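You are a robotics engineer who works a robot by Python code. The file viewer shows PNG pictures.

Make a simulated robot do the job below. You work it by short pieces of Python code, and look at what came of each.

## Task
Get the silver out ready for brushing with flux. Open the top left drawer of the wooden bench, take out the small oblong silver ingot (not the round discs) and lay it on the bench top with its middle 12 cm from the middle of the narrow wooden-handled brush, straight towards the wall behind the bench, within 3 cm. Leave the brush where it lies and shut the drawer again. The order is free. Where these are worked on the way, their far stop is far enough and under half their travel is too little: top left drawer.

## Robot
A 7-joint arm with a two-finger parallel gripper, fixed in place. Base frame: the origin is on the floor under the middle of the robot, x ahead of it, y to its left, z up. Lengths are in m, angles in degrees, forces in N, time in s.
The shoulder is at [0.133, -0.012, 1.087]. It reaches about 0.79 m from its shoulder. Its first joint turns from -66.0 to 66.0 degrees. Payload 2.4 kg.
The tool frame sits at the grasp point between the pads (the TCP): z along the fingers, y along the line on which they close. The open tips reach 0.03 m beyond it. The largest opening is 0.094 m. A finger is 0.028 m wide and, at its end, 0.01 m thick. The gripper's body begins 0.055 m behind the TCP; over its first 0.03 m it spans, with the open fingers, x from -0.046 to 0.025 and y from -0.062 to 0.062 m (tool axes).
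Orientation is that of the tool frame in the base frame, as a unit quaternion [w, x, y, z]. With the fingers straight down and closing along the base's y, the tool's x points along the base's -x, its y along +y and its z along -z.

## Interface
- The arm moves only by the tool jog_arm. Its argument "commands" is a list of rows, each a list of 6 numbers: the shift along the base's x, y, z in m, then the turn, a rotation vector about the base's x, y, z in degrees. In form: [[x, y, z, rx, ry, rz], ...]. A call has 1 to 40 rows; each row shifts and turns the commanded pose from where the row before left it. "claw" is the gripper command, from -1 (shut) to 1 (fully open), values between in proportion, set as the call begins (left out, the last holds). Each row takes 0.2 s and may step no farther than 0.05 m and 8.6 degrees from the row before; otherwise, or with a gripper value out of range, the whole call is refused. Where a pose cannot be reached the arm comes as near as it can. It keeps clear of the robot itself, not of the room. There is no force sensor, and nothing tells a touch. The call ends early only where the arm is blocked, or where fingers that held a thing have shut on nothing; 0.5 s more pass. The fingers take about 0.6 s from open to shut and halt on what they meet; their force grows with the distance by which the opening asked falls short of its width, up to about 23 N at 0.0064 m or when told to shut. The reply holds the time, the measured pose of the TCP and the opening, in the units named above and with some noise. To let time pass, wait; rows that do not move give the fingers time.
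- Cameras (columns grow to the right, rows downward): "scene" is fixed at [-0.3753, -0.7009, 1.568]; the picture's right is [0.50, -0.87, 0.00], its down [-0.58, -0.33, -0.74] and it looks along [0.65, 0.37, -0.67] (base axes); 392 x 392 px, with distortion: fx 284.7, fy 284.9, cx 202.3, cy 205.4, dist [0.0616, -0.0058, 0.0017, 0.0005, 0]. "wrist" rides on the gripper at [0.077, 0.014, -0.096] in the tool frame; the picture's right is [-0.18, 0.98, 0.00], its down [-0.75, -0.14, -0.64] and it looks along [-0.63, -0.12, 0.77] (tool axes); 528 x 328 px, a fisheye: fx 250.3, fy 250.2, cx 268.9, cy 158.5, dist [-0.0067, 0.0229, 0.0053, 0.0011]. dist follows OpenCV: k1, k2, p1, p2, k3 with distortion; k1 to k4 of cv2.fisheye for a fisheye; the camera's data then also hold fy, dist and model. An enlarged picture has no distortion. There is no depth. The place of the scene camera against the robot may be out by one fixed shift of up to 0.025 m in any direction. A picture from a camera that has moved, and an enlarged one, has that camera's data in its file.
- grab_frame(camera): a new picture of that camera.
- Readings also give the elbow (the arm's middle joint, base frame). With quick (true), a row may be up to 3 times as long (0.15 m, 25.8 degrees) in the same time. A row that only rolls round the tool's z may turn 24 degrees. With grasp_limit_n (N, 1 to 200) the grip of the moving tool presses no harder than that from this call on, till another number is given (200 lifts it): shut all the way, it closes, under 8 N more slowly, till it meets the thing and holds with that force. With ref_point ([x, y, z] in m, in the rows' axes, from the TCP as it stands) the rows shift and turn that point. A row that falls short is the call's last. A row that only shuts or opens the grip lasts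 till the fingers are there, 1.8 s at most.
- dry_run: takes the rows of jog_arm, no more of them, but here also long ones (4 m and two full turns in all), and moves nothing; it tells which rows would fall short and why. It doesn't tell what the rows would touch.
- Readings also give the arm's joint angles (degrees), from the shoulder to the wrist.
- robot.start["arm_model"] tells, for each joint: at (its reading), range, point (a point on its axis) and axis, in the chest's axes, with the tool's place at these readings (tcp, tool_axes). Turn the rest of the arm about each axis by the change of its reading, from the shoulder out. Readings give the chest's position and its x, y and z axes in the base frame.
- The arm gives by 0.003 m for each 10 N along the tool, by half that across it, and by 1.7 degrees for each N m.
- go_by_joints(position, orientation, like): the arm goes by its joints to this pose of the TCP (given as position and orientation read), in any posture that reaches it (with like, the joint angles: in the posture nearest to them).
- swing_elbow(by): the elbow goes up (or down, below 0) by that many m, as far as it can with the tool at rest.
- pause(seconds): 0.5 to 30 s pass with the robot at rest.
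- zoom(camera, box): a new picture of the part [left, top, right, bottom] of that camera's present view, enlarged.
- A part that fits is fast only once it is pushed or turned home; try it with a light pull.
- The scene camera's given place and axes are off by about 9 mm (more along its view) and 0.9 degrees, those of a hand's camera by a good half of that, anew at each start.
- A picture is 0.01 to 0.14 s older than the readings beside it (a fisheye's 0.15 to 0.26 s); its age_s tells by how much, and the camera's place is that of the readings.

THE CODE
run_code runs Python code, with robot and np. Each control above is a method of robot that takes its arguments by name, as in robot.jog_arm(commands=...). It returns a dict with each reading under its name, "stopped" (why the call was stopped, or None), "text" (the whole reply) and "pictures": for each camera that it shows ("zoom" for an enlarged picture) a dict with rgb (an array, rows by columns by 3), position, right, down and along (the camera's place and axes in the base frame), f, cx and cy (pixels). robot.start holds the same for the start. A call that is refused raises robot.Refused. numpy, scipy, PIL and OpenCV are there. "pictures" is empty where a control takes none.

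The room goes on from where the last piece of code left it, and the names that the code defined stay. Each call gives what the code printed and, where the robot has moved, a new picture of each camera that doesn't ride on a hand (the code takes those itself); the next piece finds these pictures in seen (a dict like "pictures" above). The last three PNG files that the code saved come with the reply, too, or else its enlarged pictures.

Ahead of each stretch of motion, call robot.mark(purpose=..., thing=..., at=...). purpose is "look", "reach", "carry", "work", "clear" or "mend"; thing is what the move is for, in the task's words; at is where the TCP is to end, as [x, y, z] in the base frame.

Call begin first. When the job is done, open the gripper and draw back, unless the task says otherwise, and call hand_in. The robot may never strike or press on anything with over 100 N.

Request:
begin()

```text
The code runs in /workdir/runs/start0.
t: 0.0
position: [0.4032, 0.2155, 1.0145]
orientation: [0.0, 0.0, 1.0, 0.0]
gripper_width: 0.0942
joint angles: [5.1, -45.1, 23.2, 109.9, 0.0, 46.9, 40.0]
elbow: [0.239, 0.0732, 1.3767]
chest position: [-0.0003, 0.0005, 1.1206]
chest axes: [[1.0, 0.0002, 0.0], [-0.0002, 1.0, 0.0], [0.0, 0.0, 1.0]]
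at 0 s; pictures: scene
```

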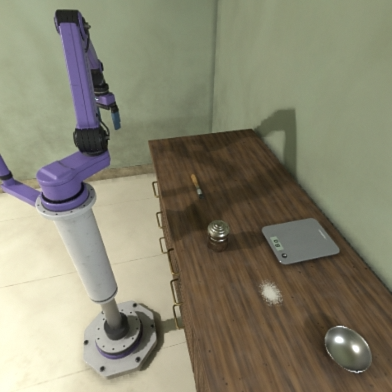

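```python
import json
print({k:v for k,v in robot.start.items() if k not in ('pictures',)})
for k,p in robot.start['pictures'].items():
    print(k,{a:b for a,b in p.items() if a!='rgb'})
from PIL import Image
def save(p,name,s=1):
    im=Image.fromarray(np.asarray(p['rgb']).astype('uint8'))
    if s!=1: im=im.resize((int(im.width*s),int(im.height*s)),Image.LANCZOS)
    im.save(name)
r=robot.grab_frame(camera='wrist'); w0=r['pictures']['wrist']; print({a:b for a,b in w0.items() if a!='rgb'})
save(w0,'w0.png',2)
save(robot.start['pictures']['scene'],'s0.png',2.5)
r=robot.zoom(camera='scene',box=[130,150,250,270]); z0=r['pictures']['zoom']; print({a:b for a,b in z0.items() if a!='rgb'}, z0['rgb'].shape)
save(z0,'z0.png',1)
```

```text
{'stopped': None, 'text': 't: 0.0\nposition: [0.4032, 0.2155, 1.0145]\norientation: [0.0, 0.0, 1.0, 0.0]\ngripper_width: 0.0942\njoint angles: [5.1, -45.1, 23.2, 109.9, 0.0, 46.9, 40.0]\nelbow: [0.239, 0.0732, 1.3767]\nchest position: [-0.0003, 0.0005, 1.1206]\nchest axes: [[1.0, 0.0002, 0.0], [-0.0002, 1.0, 0.0], [0.0, 0.0, 1.0]]', 't': 0.0, 'position': [0.4032, 0.2155, 1.0145], 'orientation': [0.0, 0.0, 1.0, 0.0], 'gripper_width': 0.0942, 'joint angles': [5.1, -45.1, 23.2, 109.9, 0.0, 46.9, 40.0], 'elbow': [0.239, 0.0732, 1.3767], 'chest position': [-0.0003, 0.0005, 1.1206], 'chest axes': [[1.0, 0.0002, 0.0], [-0.0002, 1.0, 0.0], [0.0, 0.0, 1.0]], 'arm_model': {'at': [5.12, -45.14, 23.19, 109.91, -0.01, 46.9, 40.01], 'range': [[-64.0, 64.0], [-129.0, 129.0], [-84.0, 118.0], [2.0, 147.0], [-164.0, 164.0], [-115.0, 115.0], [-172.0, 172.0]], 'point': [[0.0, 0.0, -0.113], [0.1335, -0.012, -0.033], [0.1335, -0.012, 0.0], [0.2399, 0.0774, 0.2572], [0.3019, 0.1294, 0.2178], [0.4041, 0.2152, 0.0929], [0.4041, 0.2152, 0.0299]], 'axis': [[0.0, 0.0,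 -1.0], [0.0, 0.0, -1.0], [-0.643, 0.7659, 0.0], [-0.643, 0.7659, 0.0], [0.5592, 0.4695, -0.6833], [-0.643, 0.7659, -0.0001], [0.0, -0.0001, -1.0]], 'slides': [False, False, False, False, False, False, False], 'tcp': [0.4041, 0.2152, -0.1051], 'tool_axes': [[-1.0, -0.0001, 0.0], [-0.0001, 1.0, -0.0001], [0.0, -0.0001, -1.0]]}}
scene {'position': array([-0.3753, -0.7009,  1.568 ]), 'right': array([ 0.4958, -0.8684,  0.    ]), 'down': array([-0.5813, -0.3319, -0.7429]), 'along': array([ 0.6452,  0.3683, -0.6694]), 'f': 284.7, 'cx': 202.3, 'cy': 205.4, 'fy': 284.9, 'dist': array([ 0.0616, -0.0058,  0.0017,  0.0005,  0.    ]), 'model': 'radial', 'age_s': 0.058}
wrist {'position': array([0.3269, 0.2296, 1.1102]), 'right': array([ 1.849e-01,  9.828e-01, -1.000e-04]), 'down': array([ 0.7535, -0.1418,  0.6419]), 'along': array([ 0.6308, -0.1188, -0.7668]), 'f': 250.3, 'cx': 268.9, 'cy': 158.5, 'fy': 250.2, 'dist': array([-0.0067,  0.0229,  0.0053,  0.0011]), 'model': 'fisheye', 'age_s': 0.206}
{'position': array([0.3269, 0.2296, 1.1102]), 'right': array([ 1.849e-01,  9.828e-01, -1.000e-04]), 'down': array([ 0.7535, -0.1418,  0.6419]), 'along': array([ 0.6308, -0.1188, -0.7668]), 'f': 250.3, 'cx': 268.9, 'cy': 158.5, 'fy': 250.2, 'dist': array([-0.0067,  0.0229,  0.0053,  0.0011]), 'model': 'fisheye', 'age_s': 0.206}
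{'position': array([-0.3753, -0.7009,  1.568 ]), 'right': array([ 0.4958, -0.8684,  0.    ]), 'down': array([-0.5813, -0.3319, -0.7429]), 'along': array([ 0.6452,  0.3683, -0.6694]), 'f': 932.7, 'cx': 236.0, 'cy': 181.3, 'age_s': 0.058} (392, 392, 3)
at 0 s; pictures: w0.png, s0.png, z0.png
```

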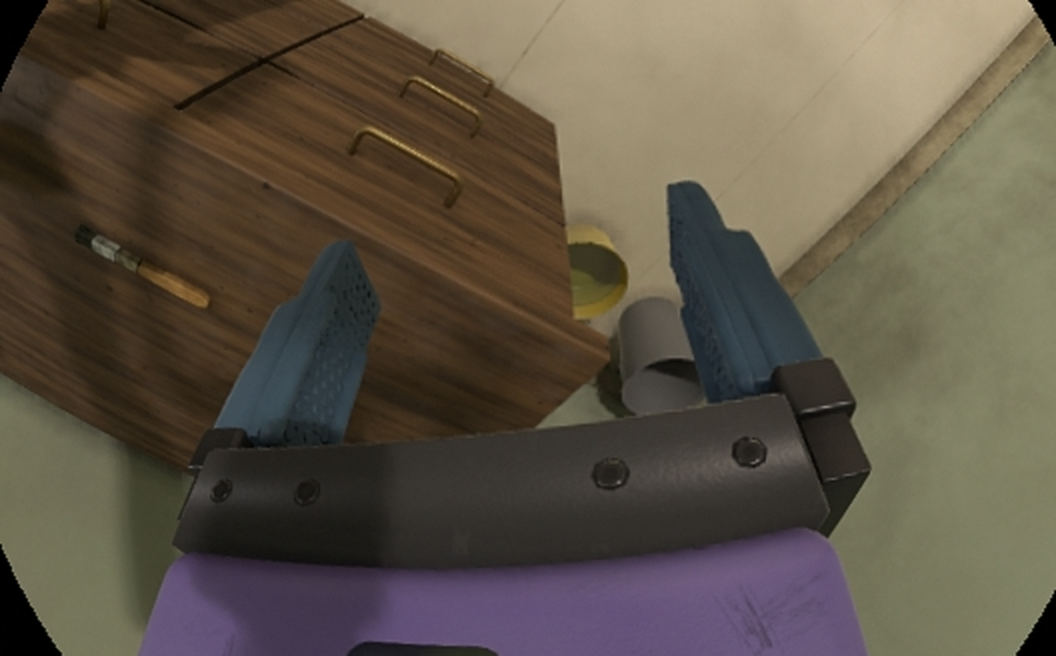

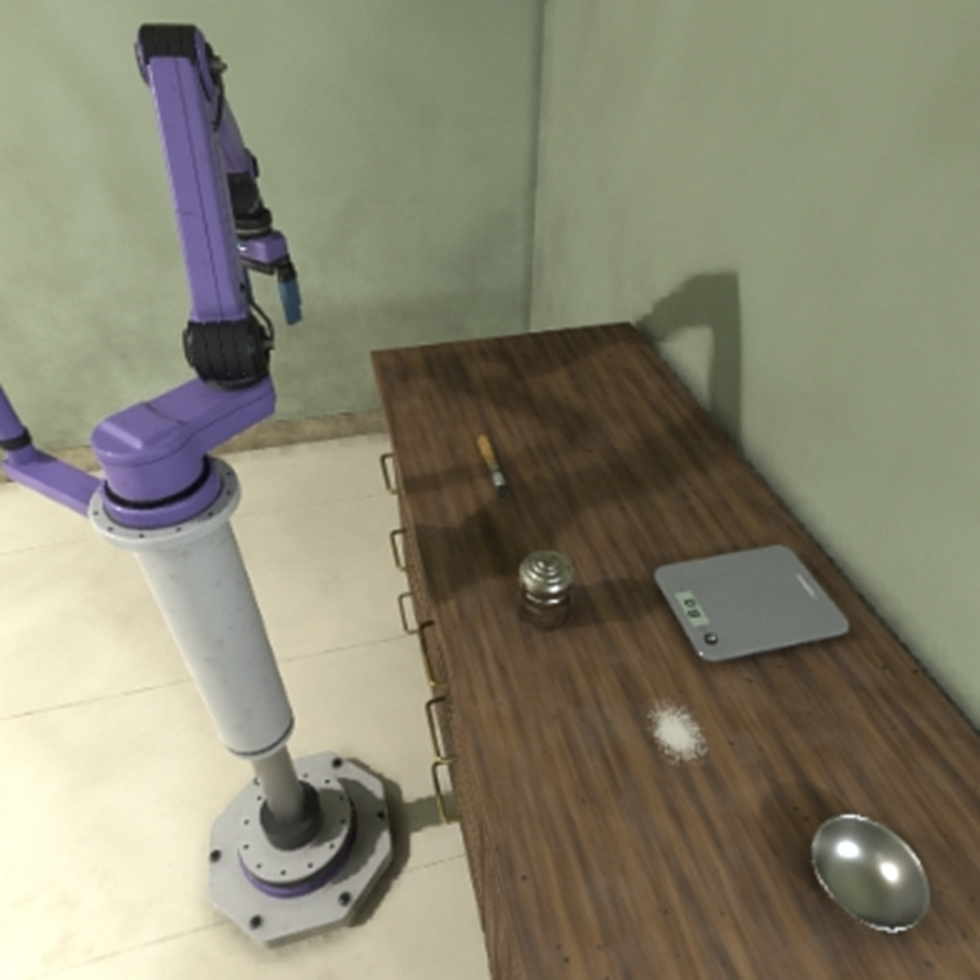

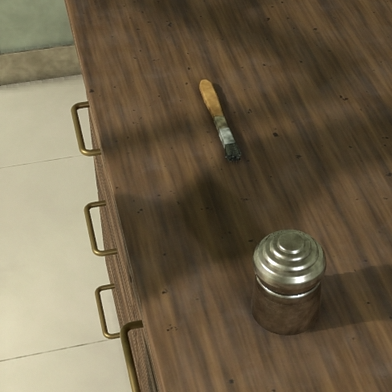

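```python
import cv2
def ray(p,u,v):
    K=np.array([[p['f'],0,p['cx']],[0,p.get('fy',p['f']),p['cy']],[0,0,1.]])
    pt=np.array([[[u,v]]],float)
    m=p.get('model')
    if m=='fisheye': x,y=cv2.fisheye.undistortPoints(pt,K,np.array(p['dist'],float))[0,0]
    elif m=='radial': x,y=cv2.undistortPoints(pt,K,np.array(p['dist'],float))[0,0]
    else: x,y=(u-p['cx'])/p['f'],(v-p['cy'])/p.get('fy',p['f'])
    d=x*np.array(p['right'])+y*np.array(p['down'])+np.array(p['along'])
    return np.array(p['position'],float),d/np.linalg.norm(d)
def proj(p,X):
    X=np.atleast_2d(np.array(X,float))-p['position']
    c=np.stack([X@p['right'],X@p['down'],X@p['along']],1)
    K=np.array([[p['f'],0,p['cx']],[0,p.get('fy',p['f']),p['cy']],[0,0,1.]])
    m=p.get('model')
    if m=='fisheye': return cv2.fisheye.projectPoints(c[None],np.zeros(3),np.zeros(3),K,np.array(p['dist'],float))[0][0]
    return cv2.projectPoints(c,np.zeros(3),np.zeros(3),K,np.array(p['dist'],float) if m=='radial' else None)[0][:,0]
def tri(rs):
    A=np.zeros((3,3));b=np.zeros(3)
    for o,d in rs:
        M=np.eye(3)-np.outer(d,d);A+=M;b+=M@o
    X=np.linalg.solve(A,b)
    return X,[round(float(np.linalg.norm(np.cross(X-o,d))),4) for o,d in rs]
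def onz(r,z):
    o,d=r; return o+d*(z-o[2])/d[2]
np.set_printoptions(precision=4,suppress=True)
s0=robot.start['pictures']['scene']
def zm(cam,box,name,s=2):
    p=robot.zoom(camera=cam,box=box)['pictures']['zoom']; save(p,name,s); return p
za=zm('scene',[140,165,210,235],'za.png',2)
zb=zm('wrist',[150,10,270,130],'zb.png',2)
zc=zm('wrist',[20,80,130,190],'zc.png',2)
print(za['rgb'].shape,zb['rgb'].shape,zc['rgb'].shape)
print(tri([ray(s0,371/2.5,351/2.5),ray(w0,610/2,352/2)]))
```

```text
(392, 392, 3) (528, 528, 3) (528, 528, 3)
(array([0.6616, 0.2328, 0.7913]), [0.0149, 0.0149])
at 0 s; pictures: za.png, zb.png, zc.png
```

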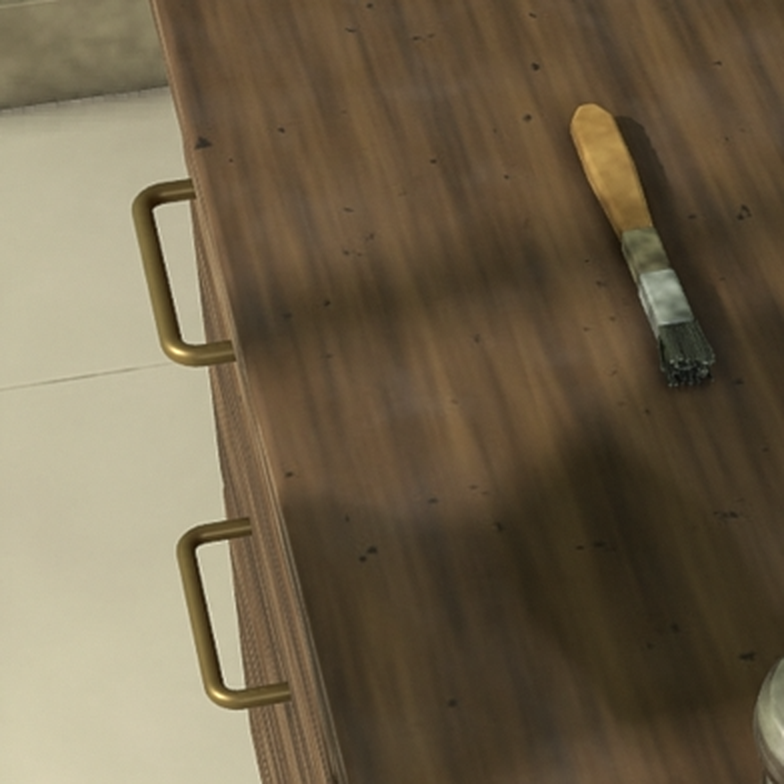

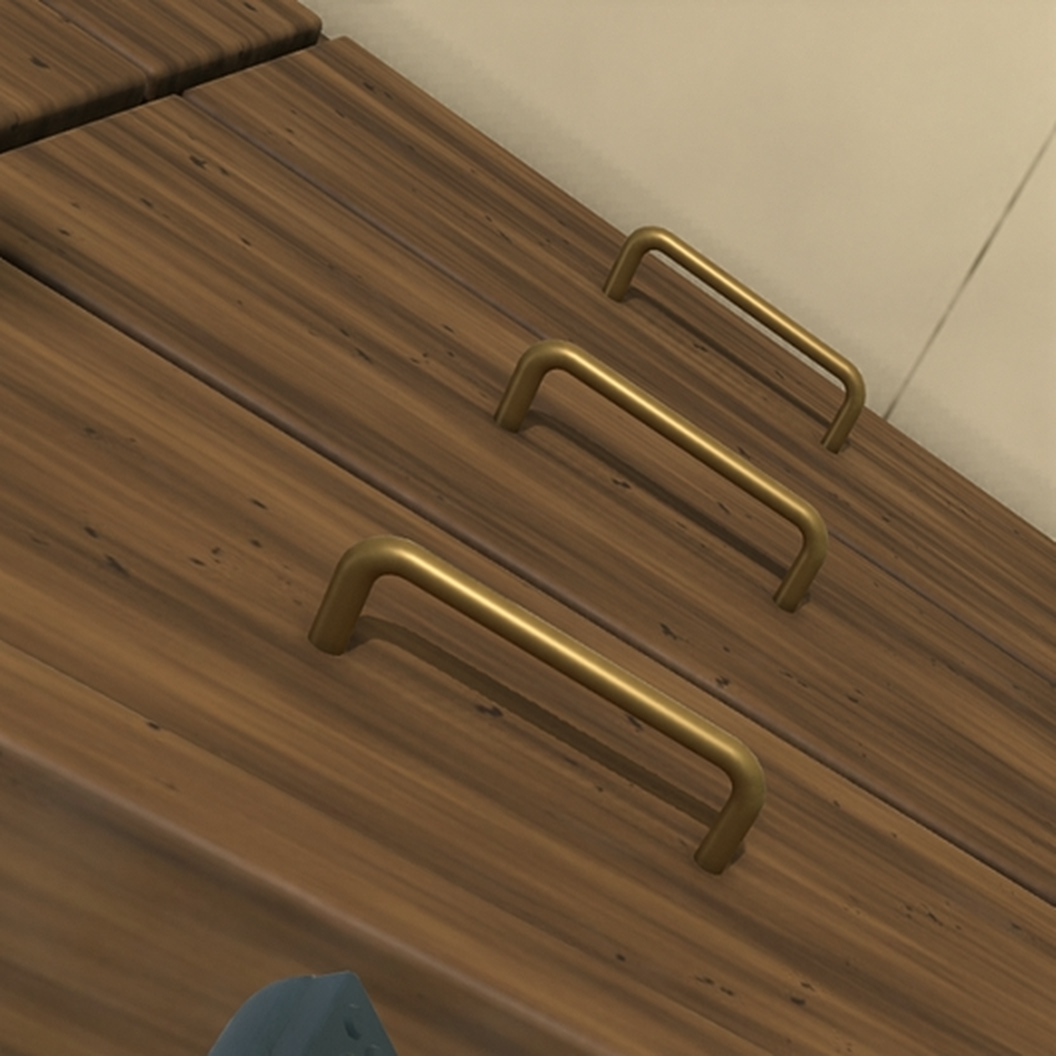

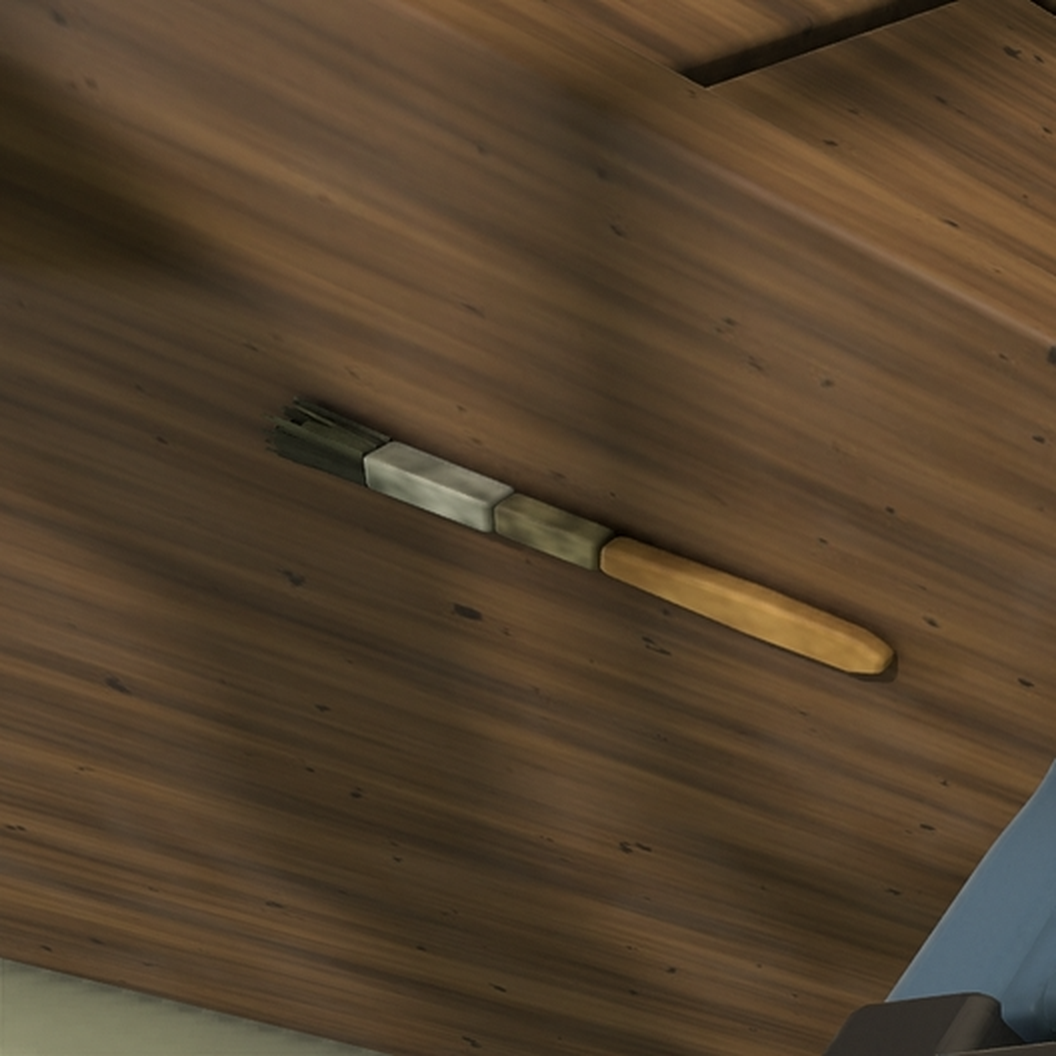

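```python
def R2(p,U,V,s=2): return ray(p,(U+.5)/s-.5,(V+.5)/s-.5)
pairs={'brush_end':((590,108),(890,657)),'brush_joint':((637,230),(603,558)),'ferr_a':((658,270),(495,518)),'ferr_b':((676,322),(367,470)),'tip':((690,372),(275,428)),
'h_far':((143,197),(755,760)),'h_near':((178,355),(368,545)),'knot':((203,143),(1052,355))}
for k,(a,b) in pairs.items():
    pb=zb if k.startswith('h_') else zc
    print(k,tri([R2(za,*a),R2(pb,*b)]))
print('h2far',tri([R2(za,185,537),R2(zb,822,522)]))
print('h2near',tri([R2(za,218,700),R2(zb,546,345)]))
for p in (za,zb,zc): print({a:b for a,b in p.items() if a!='rgb'})
```

```text
brush_end (array([ 0.5241, -0.1308,  0.7898]), [0.0093, 0.0093])
brush_joint (array([ 0.4643, -0.1901,  0.7932]), [0.0065, 0.0065])
ferr_a (array([ 0.4448, -0.2106,  0.7945]), [0.007, 0.007])
ferr_b (array([ 0.4217, -0.2324,  0.7952]), [0.0061, 0.0061])
tip (array([ 0.4042, -0.2494,  0.792 ]), [0.0048, 0.0048])
h_far (array([0.5179, 0.114 , 0.6578]), [0.0089, 0.0089])
h_near (array([0.4399, 0.033 , 0.656 ]), [0.0054, 0.0054])
knot (array([ 0.4292, -0.0051,  0.7907]), [0.0067, 0.0067])
h2far (array([0.515 , 0.1144, 0.4447]), [0.0066, 0.0066])
h2near (array([0.4367, 0.0342, 0.4402]), [0.0037, 0.0037])
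{'position': array([-0.3753, -0.7009,  1.568 ]), 'right': array([ 0.4958, -0.8684,  0.    ]), 'down': array([-0.5813, -0.3319, -0.7429]), 'along': array([ 0.6452,  0.3683, -0.6694]), 'f': 1596.0, 'cx': 348.4, 'cy': 226.3, 'age_s': 0.058}
{'position': array([0.3269, 0.2296, 1.1102]), 'right': array([ 0.1849,  0.9828, -0.0001]), 'down': array([ 0.7535, -0.1418,  0.6419]), 'along': array([ 0.6308, -0.1188, -0.7668]), 'f': 848.0, 'cx': 511.7, 'cy': 624.8, 'age_s': 0.206}
{'position': array([0.3269, 0.2296, 1.1102]), 'right': array([ 0.1849,  0.9828, -0.0001]), 'down': array([ 0.7535, -0.1418,  0.6419]), 'along': array([ 0.6308, -0.1188, -0.7668]), 'f': 572.3, 'cx': 883.6, 'cy': 349.4, 'age_s': 0.206}
at 0 s; pictures: none, as the robot has not moved
```

```python
zd=zm('wrist',[60,0,200,140],'zd.png',2)
ze=zm('wrist',[220,50,360,190],'ze.png',2)
zf=zm('scene',[135,105,275,245],'zf.png',2.5)
```

```text
at 0 s; pictures: zd.png, ze.png, zf.png
```

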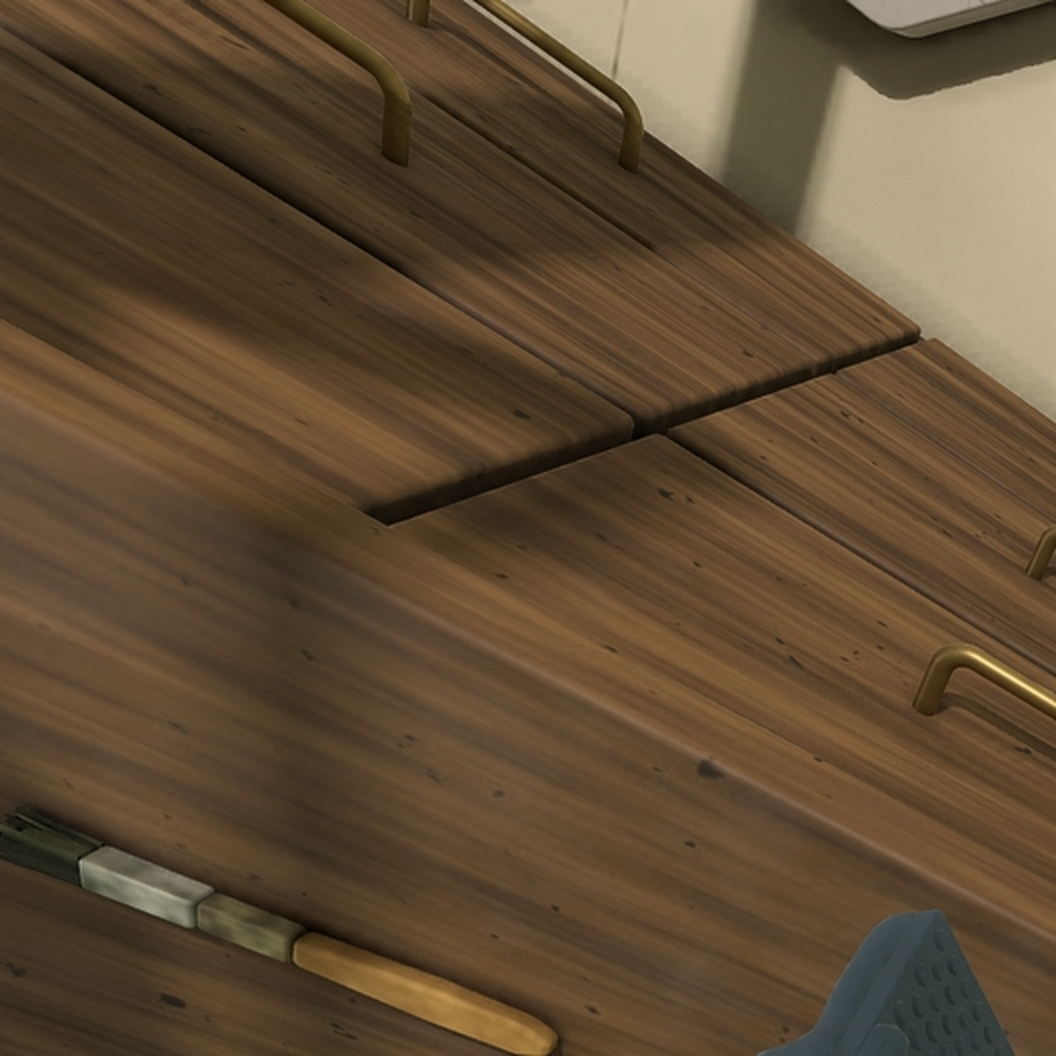

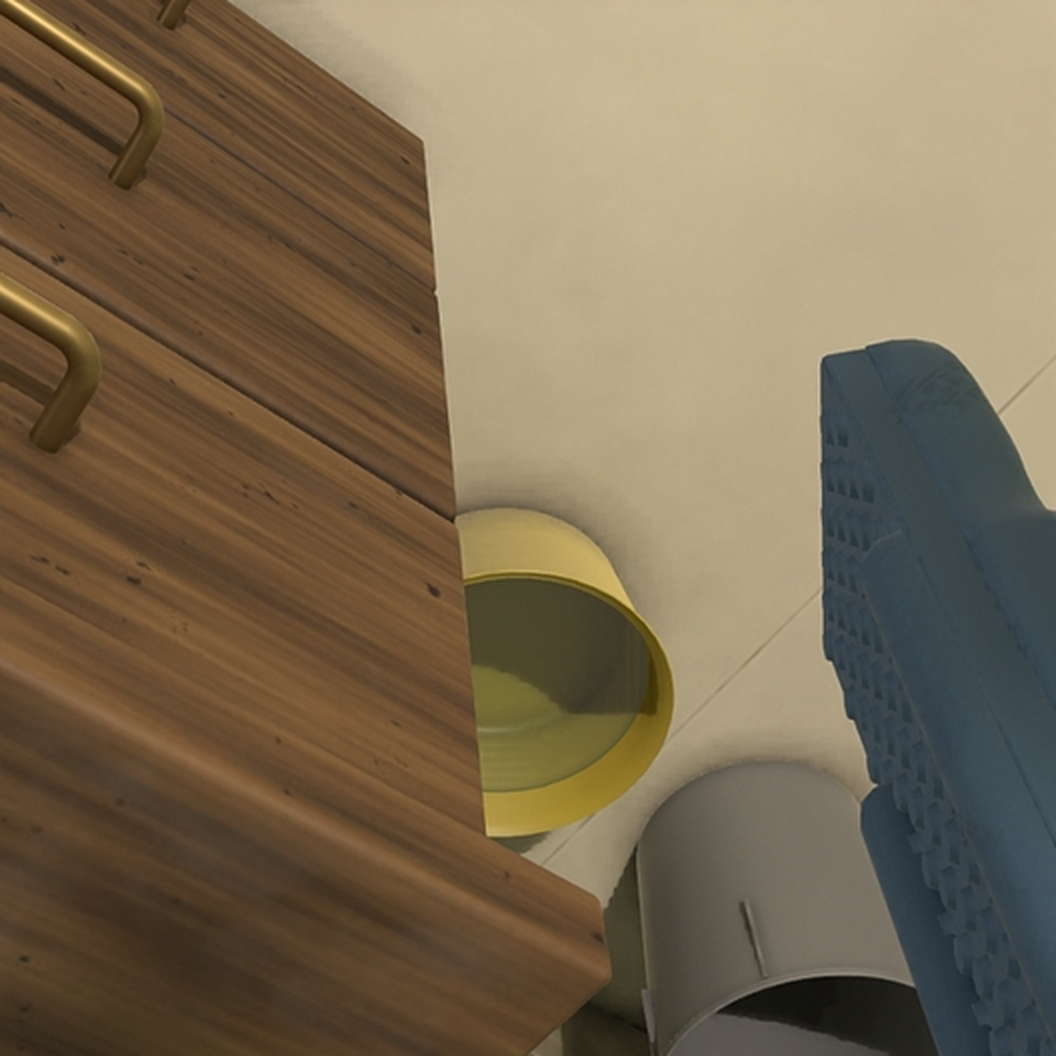

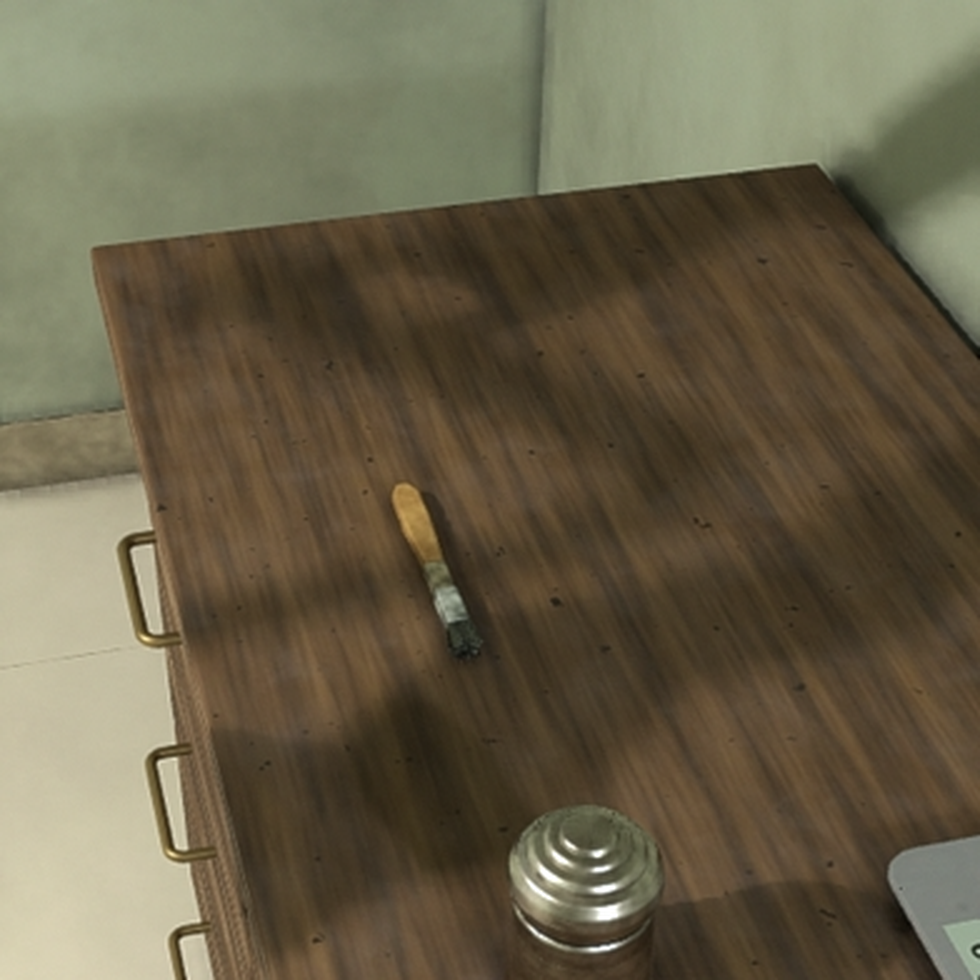

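```python
def ang(a,b): d=b-a; return np.degrees(np.arctan2(d[1],d[0])), np.linalg.norm(d)
a=onz(R2(zd,665,432),0.55); b=onz(R2(ze,456,522),0.55); print('drawer bottom',a,b,ang(a,b))
a=onz(R2(zd,388,525),0.76); b=onz(R2(ze,487,836),0.76); print('drawer top',a,b,ang(a,b))
a=onz(R2(zd,935,339),0.12); b=onz(R2(ze,423,140),0.12); print('drawer3 bot',a,b,ang(a,b))
a=onz(R2(zb,328,640),0.657); b=onz(R2(zb,714,860),0.657); print('handle feet',a,b,ang(a,b))
a=onz(R2(zb,420,565),0.657); b=onz(R2(zb,715,742),0.657); print('handle bar',a,b,ang(a,b))
print('corner',onz(R2(ze,610,975),0.785))
a=onz(ray(s0,196,391),0.785); b=onz(R2(zf,93,247,2.5),0.785); print('front edge',a,b,ang(a,b))
c=onz(R2(zf,817,164,2.5),0.785); print('side',b,c,ang(b,c))
d=onz(ray(s0,391,293),0.785); print('back',d,c,ang(d,c))
print('shaker',onz(ray(s0,218,243),0.785))
for uv in [(262,227),(314,218),(340,251),(281,265)]: print('scale',onz(ray(s0,*uv),0.80))
print('fingers', proj(s0,[[0.4032,0.2155-0.052,0.9845],[0.4032,0.2155+0.052,0.9845],[0,0,0]]))
zg=zm('scene',[85,85,145,145],'zg.png',2.5)
print(proj(zg,[[0.4032,0.2155-0.052,0.9845],[0.4032,0.2155+0.052,0.9845]])*2.5)
print(proj(w0,[[0.4032,0.2155-0.047,0.9845],[0.4032,0.2155+0.047,0.9845]])*2)
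```

```text
drawer bottom [ 0.345  -0.0964  0.55  ] [0.6474 0.2054 0.55  ] (np.float64(44.94627034450994), np.float64(0.42722498489378435))
drawer top [ 0.3446 -0.0717  0.76  ] [0.6234 0.2084 0.76  ] (np.float64(45.12365428264074), np.float64(0.3951595798367924))
drawer3 bot [ 0.3417 -0.1023  0.12  ] [0.6477 0.2051 0.12  ] (np.float64(45.13913821516052), np.float64(0.43376437810825913))
handle feet [0.4559 0.0156 0.657 ] [0.5369 0.0979 0.657 ] (np.float64(45.430013545508565), np.float64(0.11547392101718797))
handle bar [0.442  0.0479 0.657 ] [0.5024 0.109  0.657 ] (np.float64(45.3304379961787), np.float64(0.08590610591009186))
corner [0.6566 0.2355 0.785 ]
front edge [-0.1929 -0.5796  0.785 ] [0.6947 0.251  0.785 ] (np.float64(43.100510565033424), np.float64(1.2156630071813974))
side [0.6947 0.251  0.785 ] [ 1.1044 -0.1876  0.785 ] (np.float64(-46.955088813472734), np.float64(0.600139967100679))
back [ 0.3203 -0.9546  0.785 ] [ 1.1044 -0.1876  0.785 ] (np.float64(44.36852236359406), np.float64(1.0968358679858774))
shaker [ 0.2329 -0.4184  0.785 ]
scale [ 0.371  -0.5296  0.8   ]
scale [ 0.5139 -0.6828  0.8   ]
scale [ 0.3963 -0.7958  0.8   ]
scale [ 0.2409 -0.6436  0.8   ]
fingers [[115.9041 132.9191]
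 [ 97.5046 127.002 ]
 [123.2823 339.2235]]
[[500.1338 778.7957]
 [203.6803 685.3145]]
[[391.176  270.6299]
 [695.5922 222.4057]]
at 0 s; pictures: zg.png
```

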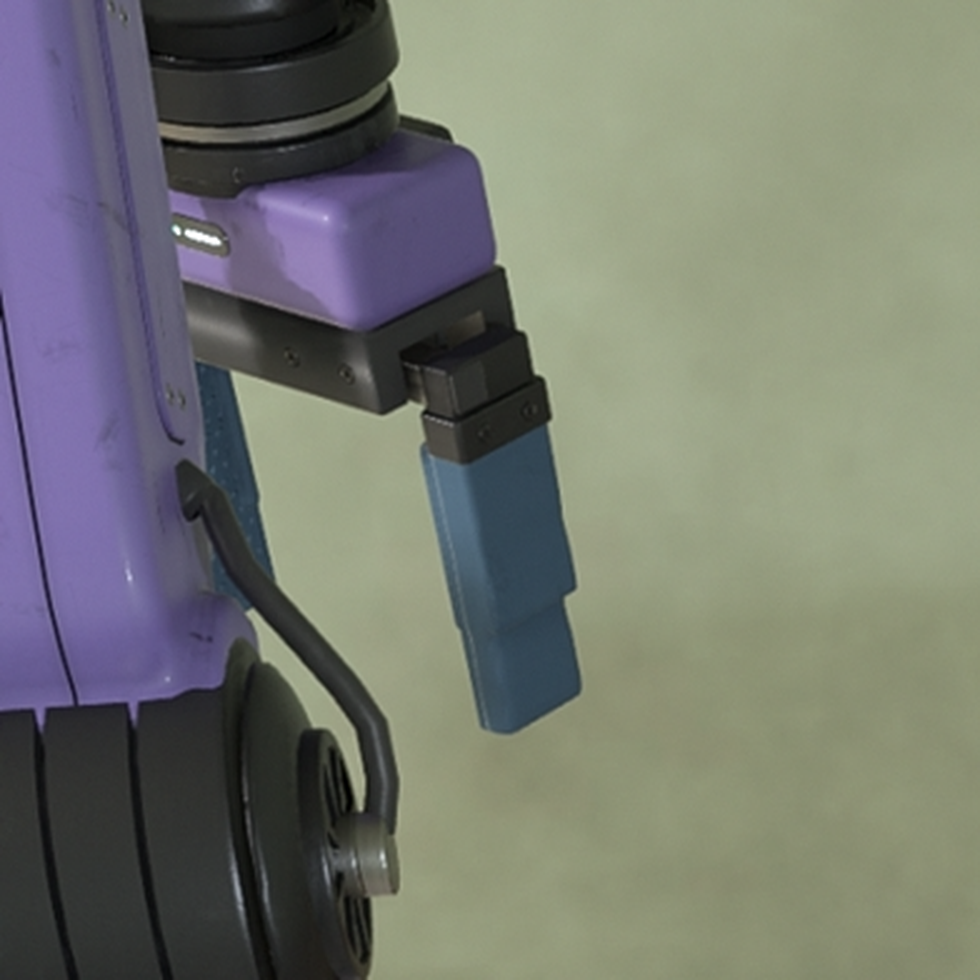

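```python
from scipy.spatial.transform import Rotation as Rot, Slerp
A=np.radians(45.1); T=np.array([np.cos(A),np.sin(A),0]); N=np.array([-np.sin(A),np.cos(A),0]); U=np.array([0,0,1.])
def B(t,n,z): return t*T+n*N+z*U
def toB(X): return np.array([X@T,X@N,X[2]])
def q2R(q): return Rot.from_quat([q[1],q[2],q[3],q[0]])
def Rh(th):
    th=np.radians(th); z=-N*np.cos(th)-U*np.sin(th); x=-T; y=np.cross(z,x)
    return Rot.from_matrix(np.stack([x,y,z],1))
P0=np.array(robot.start['position']); R0=q2R(robot.start['orientation'])
for th in (20,30,40):
    pre=B(0.388,-0.18,0.70)
    rows=[list(pre-P0)+list((Rh(th)*R0.inv()).as_rotvec(degrees=True)), list(B(0,-0.085,-0.035))+[0,0,0]]+[list(B(0,0.1,0))+[0,0,0]]*5
    r=robot.dry_run(commands=[[float(x) for x in a] for a in rows]); print(th,r['text'])
zh=zm('wrist',[130,100,210,180],'zh.png',2)
zi=zm('wrist',[310,75,390,155],'zi.png',2)
zj=zm('scene',[70,280,180,390],'zj.png',2.5)
```

```text
20 would fall short: row 7 (row 7: joint 1, 3 at its end (1 is at the shoulder); short by 0.081 m and 0.0 degrees; no clear posture reaches the last pose from here; it does with the tool turned by [11.0, 11.0, 0.0] degrees about the base axes)
30 would fall short: row 7 (row 7: joint 1, 3 at its end (1 is at the shoulder); short by 0.017 m and 0.0 degrees; no clear posture reaches the last pose from here; it does with the tool turned by [4.0, 11.0, -9.0] degrees about the base axes)
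40 every row is in reach
at 0 s; pictures: scene, zh.png, zi.png, zj.png
```

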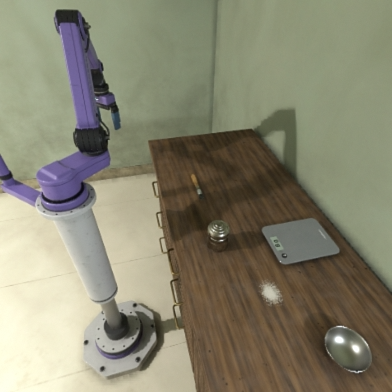

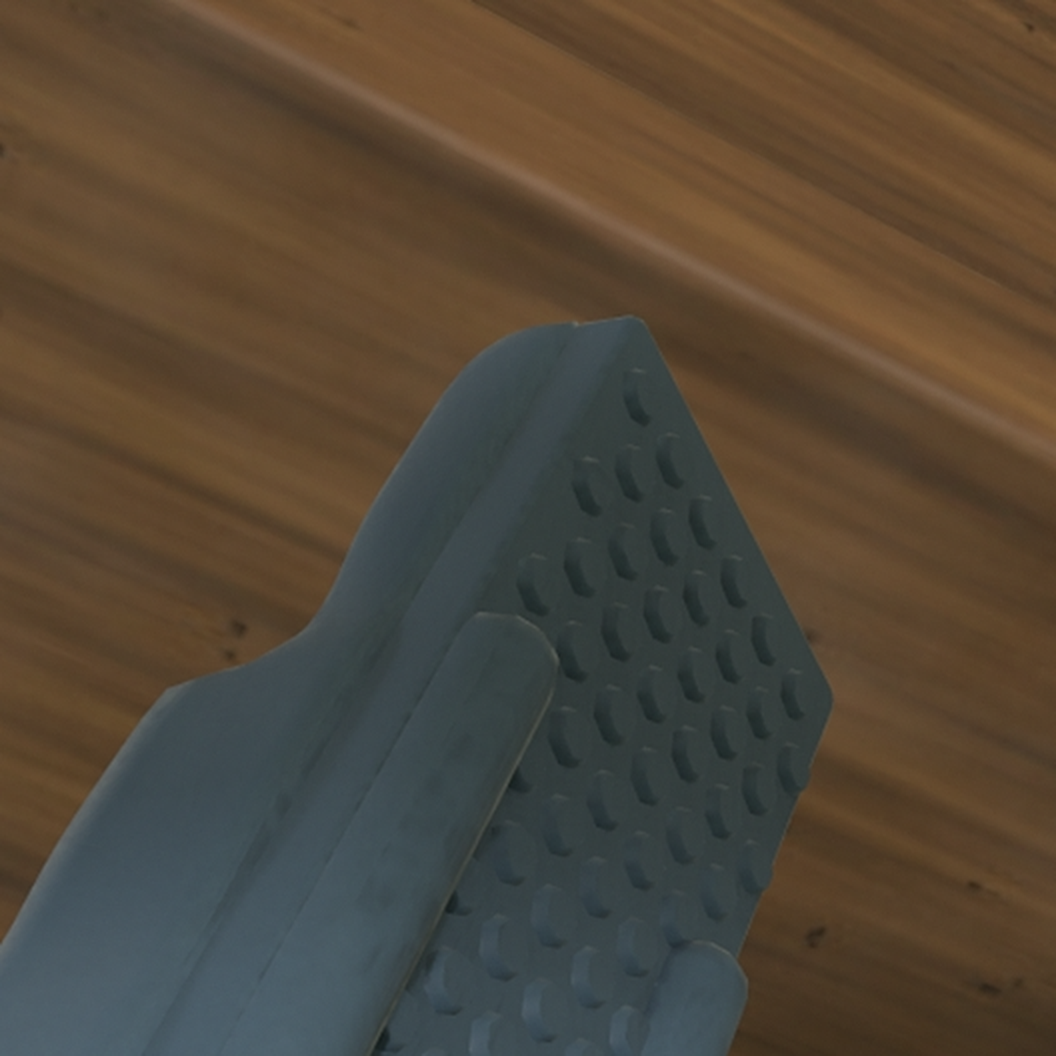

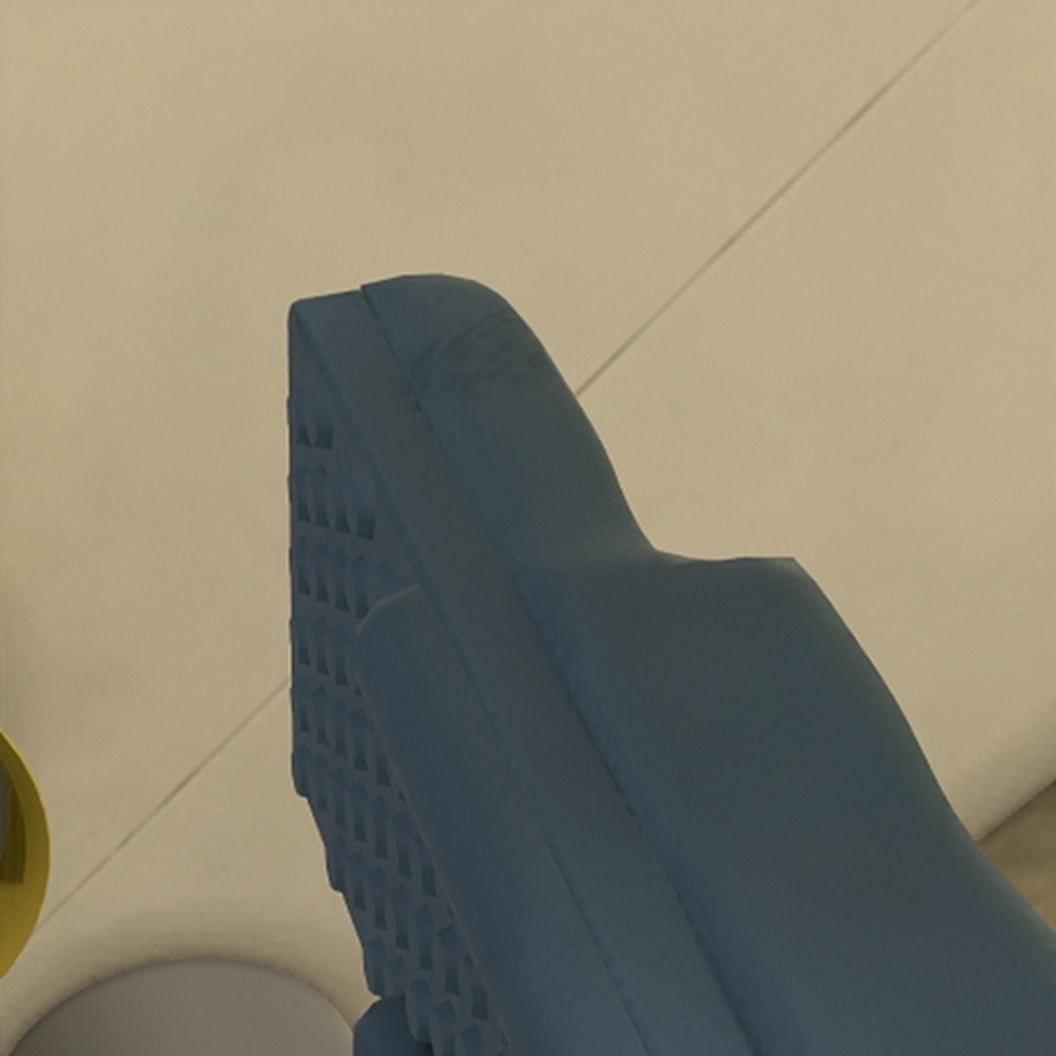

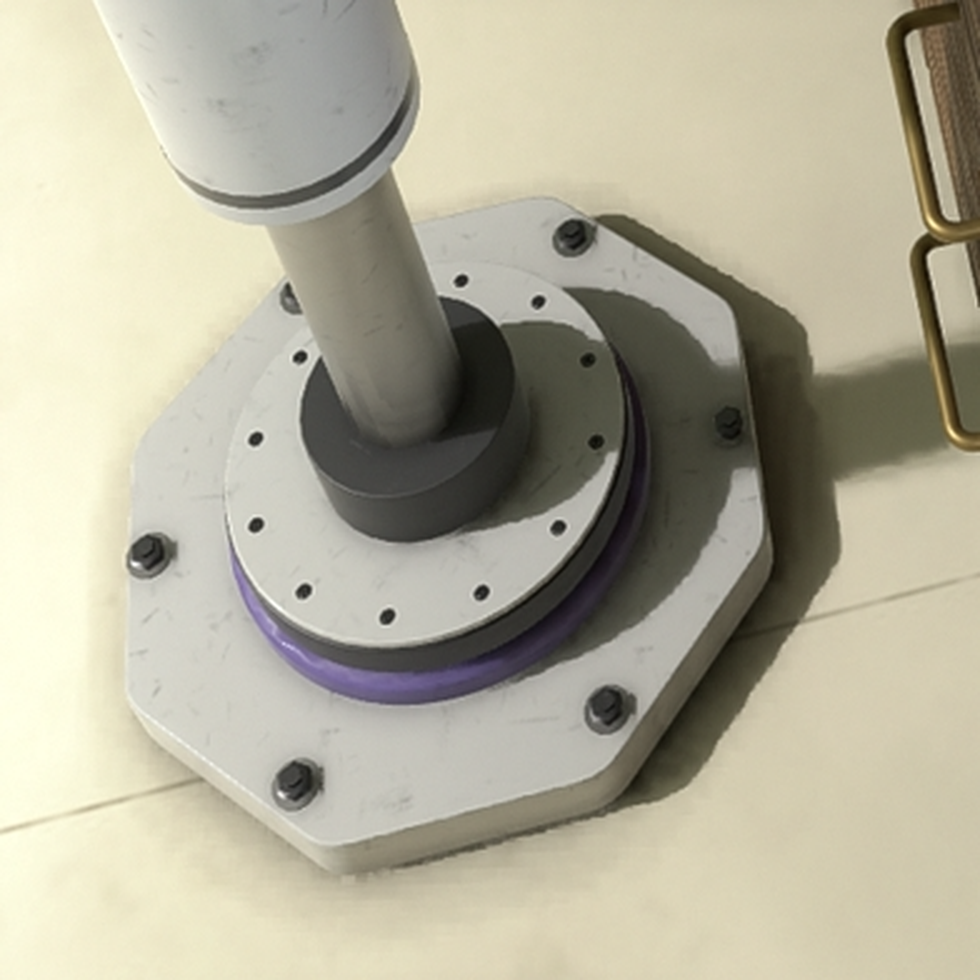

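```python
state={'P':P0.copy(),'R':R0}
def plan(wps,v=0.04,w=7.0,P=None,R=None,nmin=2,blend=0.0):
    """wps: list of (P,R); smooth rows with eased speed"""
    P=state['P'] if P is None else P; R=state['R'] if R is None else R
    Ps=[P]+[np.array(a,float) for a,_ in wps]; Rs=[R]+[b for _,b in wps]
    L=[max(np.linalg.norm(Ps[i+1]-Ps[i])/v,(Rs[i+1]*Rs[i].inv()).magnitude()*180/np.pi/w,1e-6) for i in range(len(wps))]
    S=np.r_[0,np.cumsum(L)]
    n=max(nmin,int(np.ceil(S[-1]+1.0)))
    wt=np.ones(n); 
    if n>2: wt[0]=0.55; wt[-1]=0.45
    s=np.r_[0,np.cumsum(wt)]/wt.sum()*S[-1]; s[-1]=S[-1]
    sl=Slerp(S,Rot.concatenate(Rs)); Pa=np.array(Ps)
    def pos(x): return np.array([np.interp(x,S,Pa[:,k]) for k in range(3)])
    pts=[]
    for x in s:
        b=min(blend,x,S[-1]-x)
        pts.append(np.mean([pos(x+d) for d in np.linspace(-b,b,11)],0))
    rs=sl(np.clip(s,0,S[-1]))
    rows=[[float(x) for x in np.r_[pts[i+1]-pts[i],(rs[i+1]*rs[i].inv()).as_rotvec(degrees=True)]] for i in range(n)]
    return rows
def show(r):
    P=np.array(r['position']); print('t',r['t'],'stopped',r['stopped'],'pos',P,'B',toB(P),'err',toB(P-state['P']),'rerr',(q2R(r['orientation'])*state['R'].inv()).as_rotvec(degrees=True),'w',r['gripper_width'],'q',r['joint angles'],'elbow',toB(np.array(r['elbow'])))
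def go(wps,claw=None,limit=None,**k):
    rows=plan(wps,**k); a={}
    if claw is not None: a['claw']=float(claw)
    if limit is not None: a['grasp_limit_n']=limit
    r=robot.jog_arm(commands=rows,**a)
    state['P']=np.array(wps[-1][0],float); state['R']=wps[-1][1]; state['last']=r
    show(r); return r
def cl(w): return w/0.094*2-1
pre=B(0.388,-0.18,0.715)
robot.mark(purpose='reach',thing='top left drawer',at=[float(x) for x in pre])
r1=go([(pre,Rh(30))],claw=cl(0.04))
w1=robot.grab_frame(camera='wrist')['pictures']['wrist']; save(w1,'w1.png',2)
```

```text
t 2.9 stopped None pos [0.4028 0.1481 0.7152] B [ 0.3892 -0.1808  0.7152] err [ 0.0012 -0.0008  0.0002] rerr [ 0.1297  0.0649 -0.1695] w 0.0403 q [-2.1, -58.8, 91.9, 91.1, -75.8, 59.3, 93.5] elbow [ 0.3758 -0.013   1.0841]
at 3 s; pictures: scene, w1.png
```

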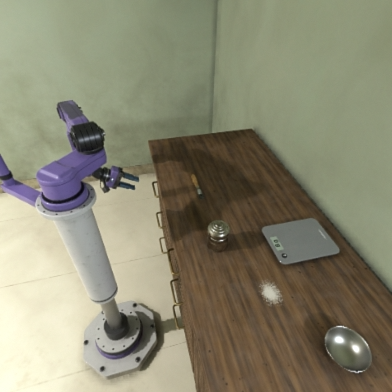

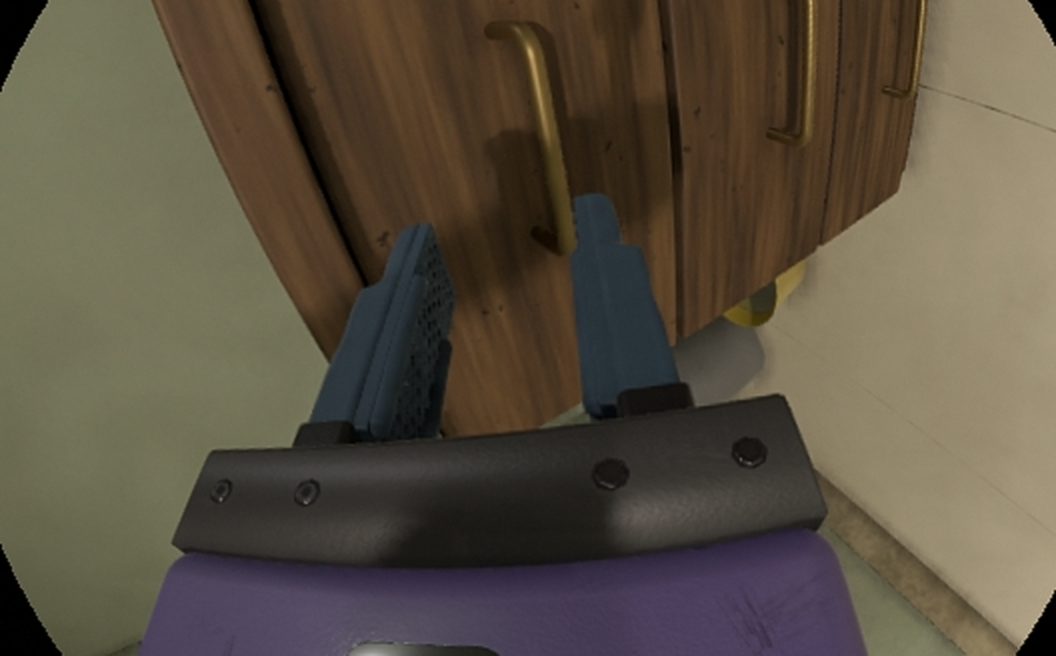

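```python
y1=zm('wrist',[200,0,340,140],'y1.png',2)
y2=zm('wrist',[110,20,270,180],'y2.png',2)
y3=zm('scene',[105,155,175,225],'y3.png',2.5)
```

```text
at 3 s; pictures: y1.png, y2.png, y3.png
```

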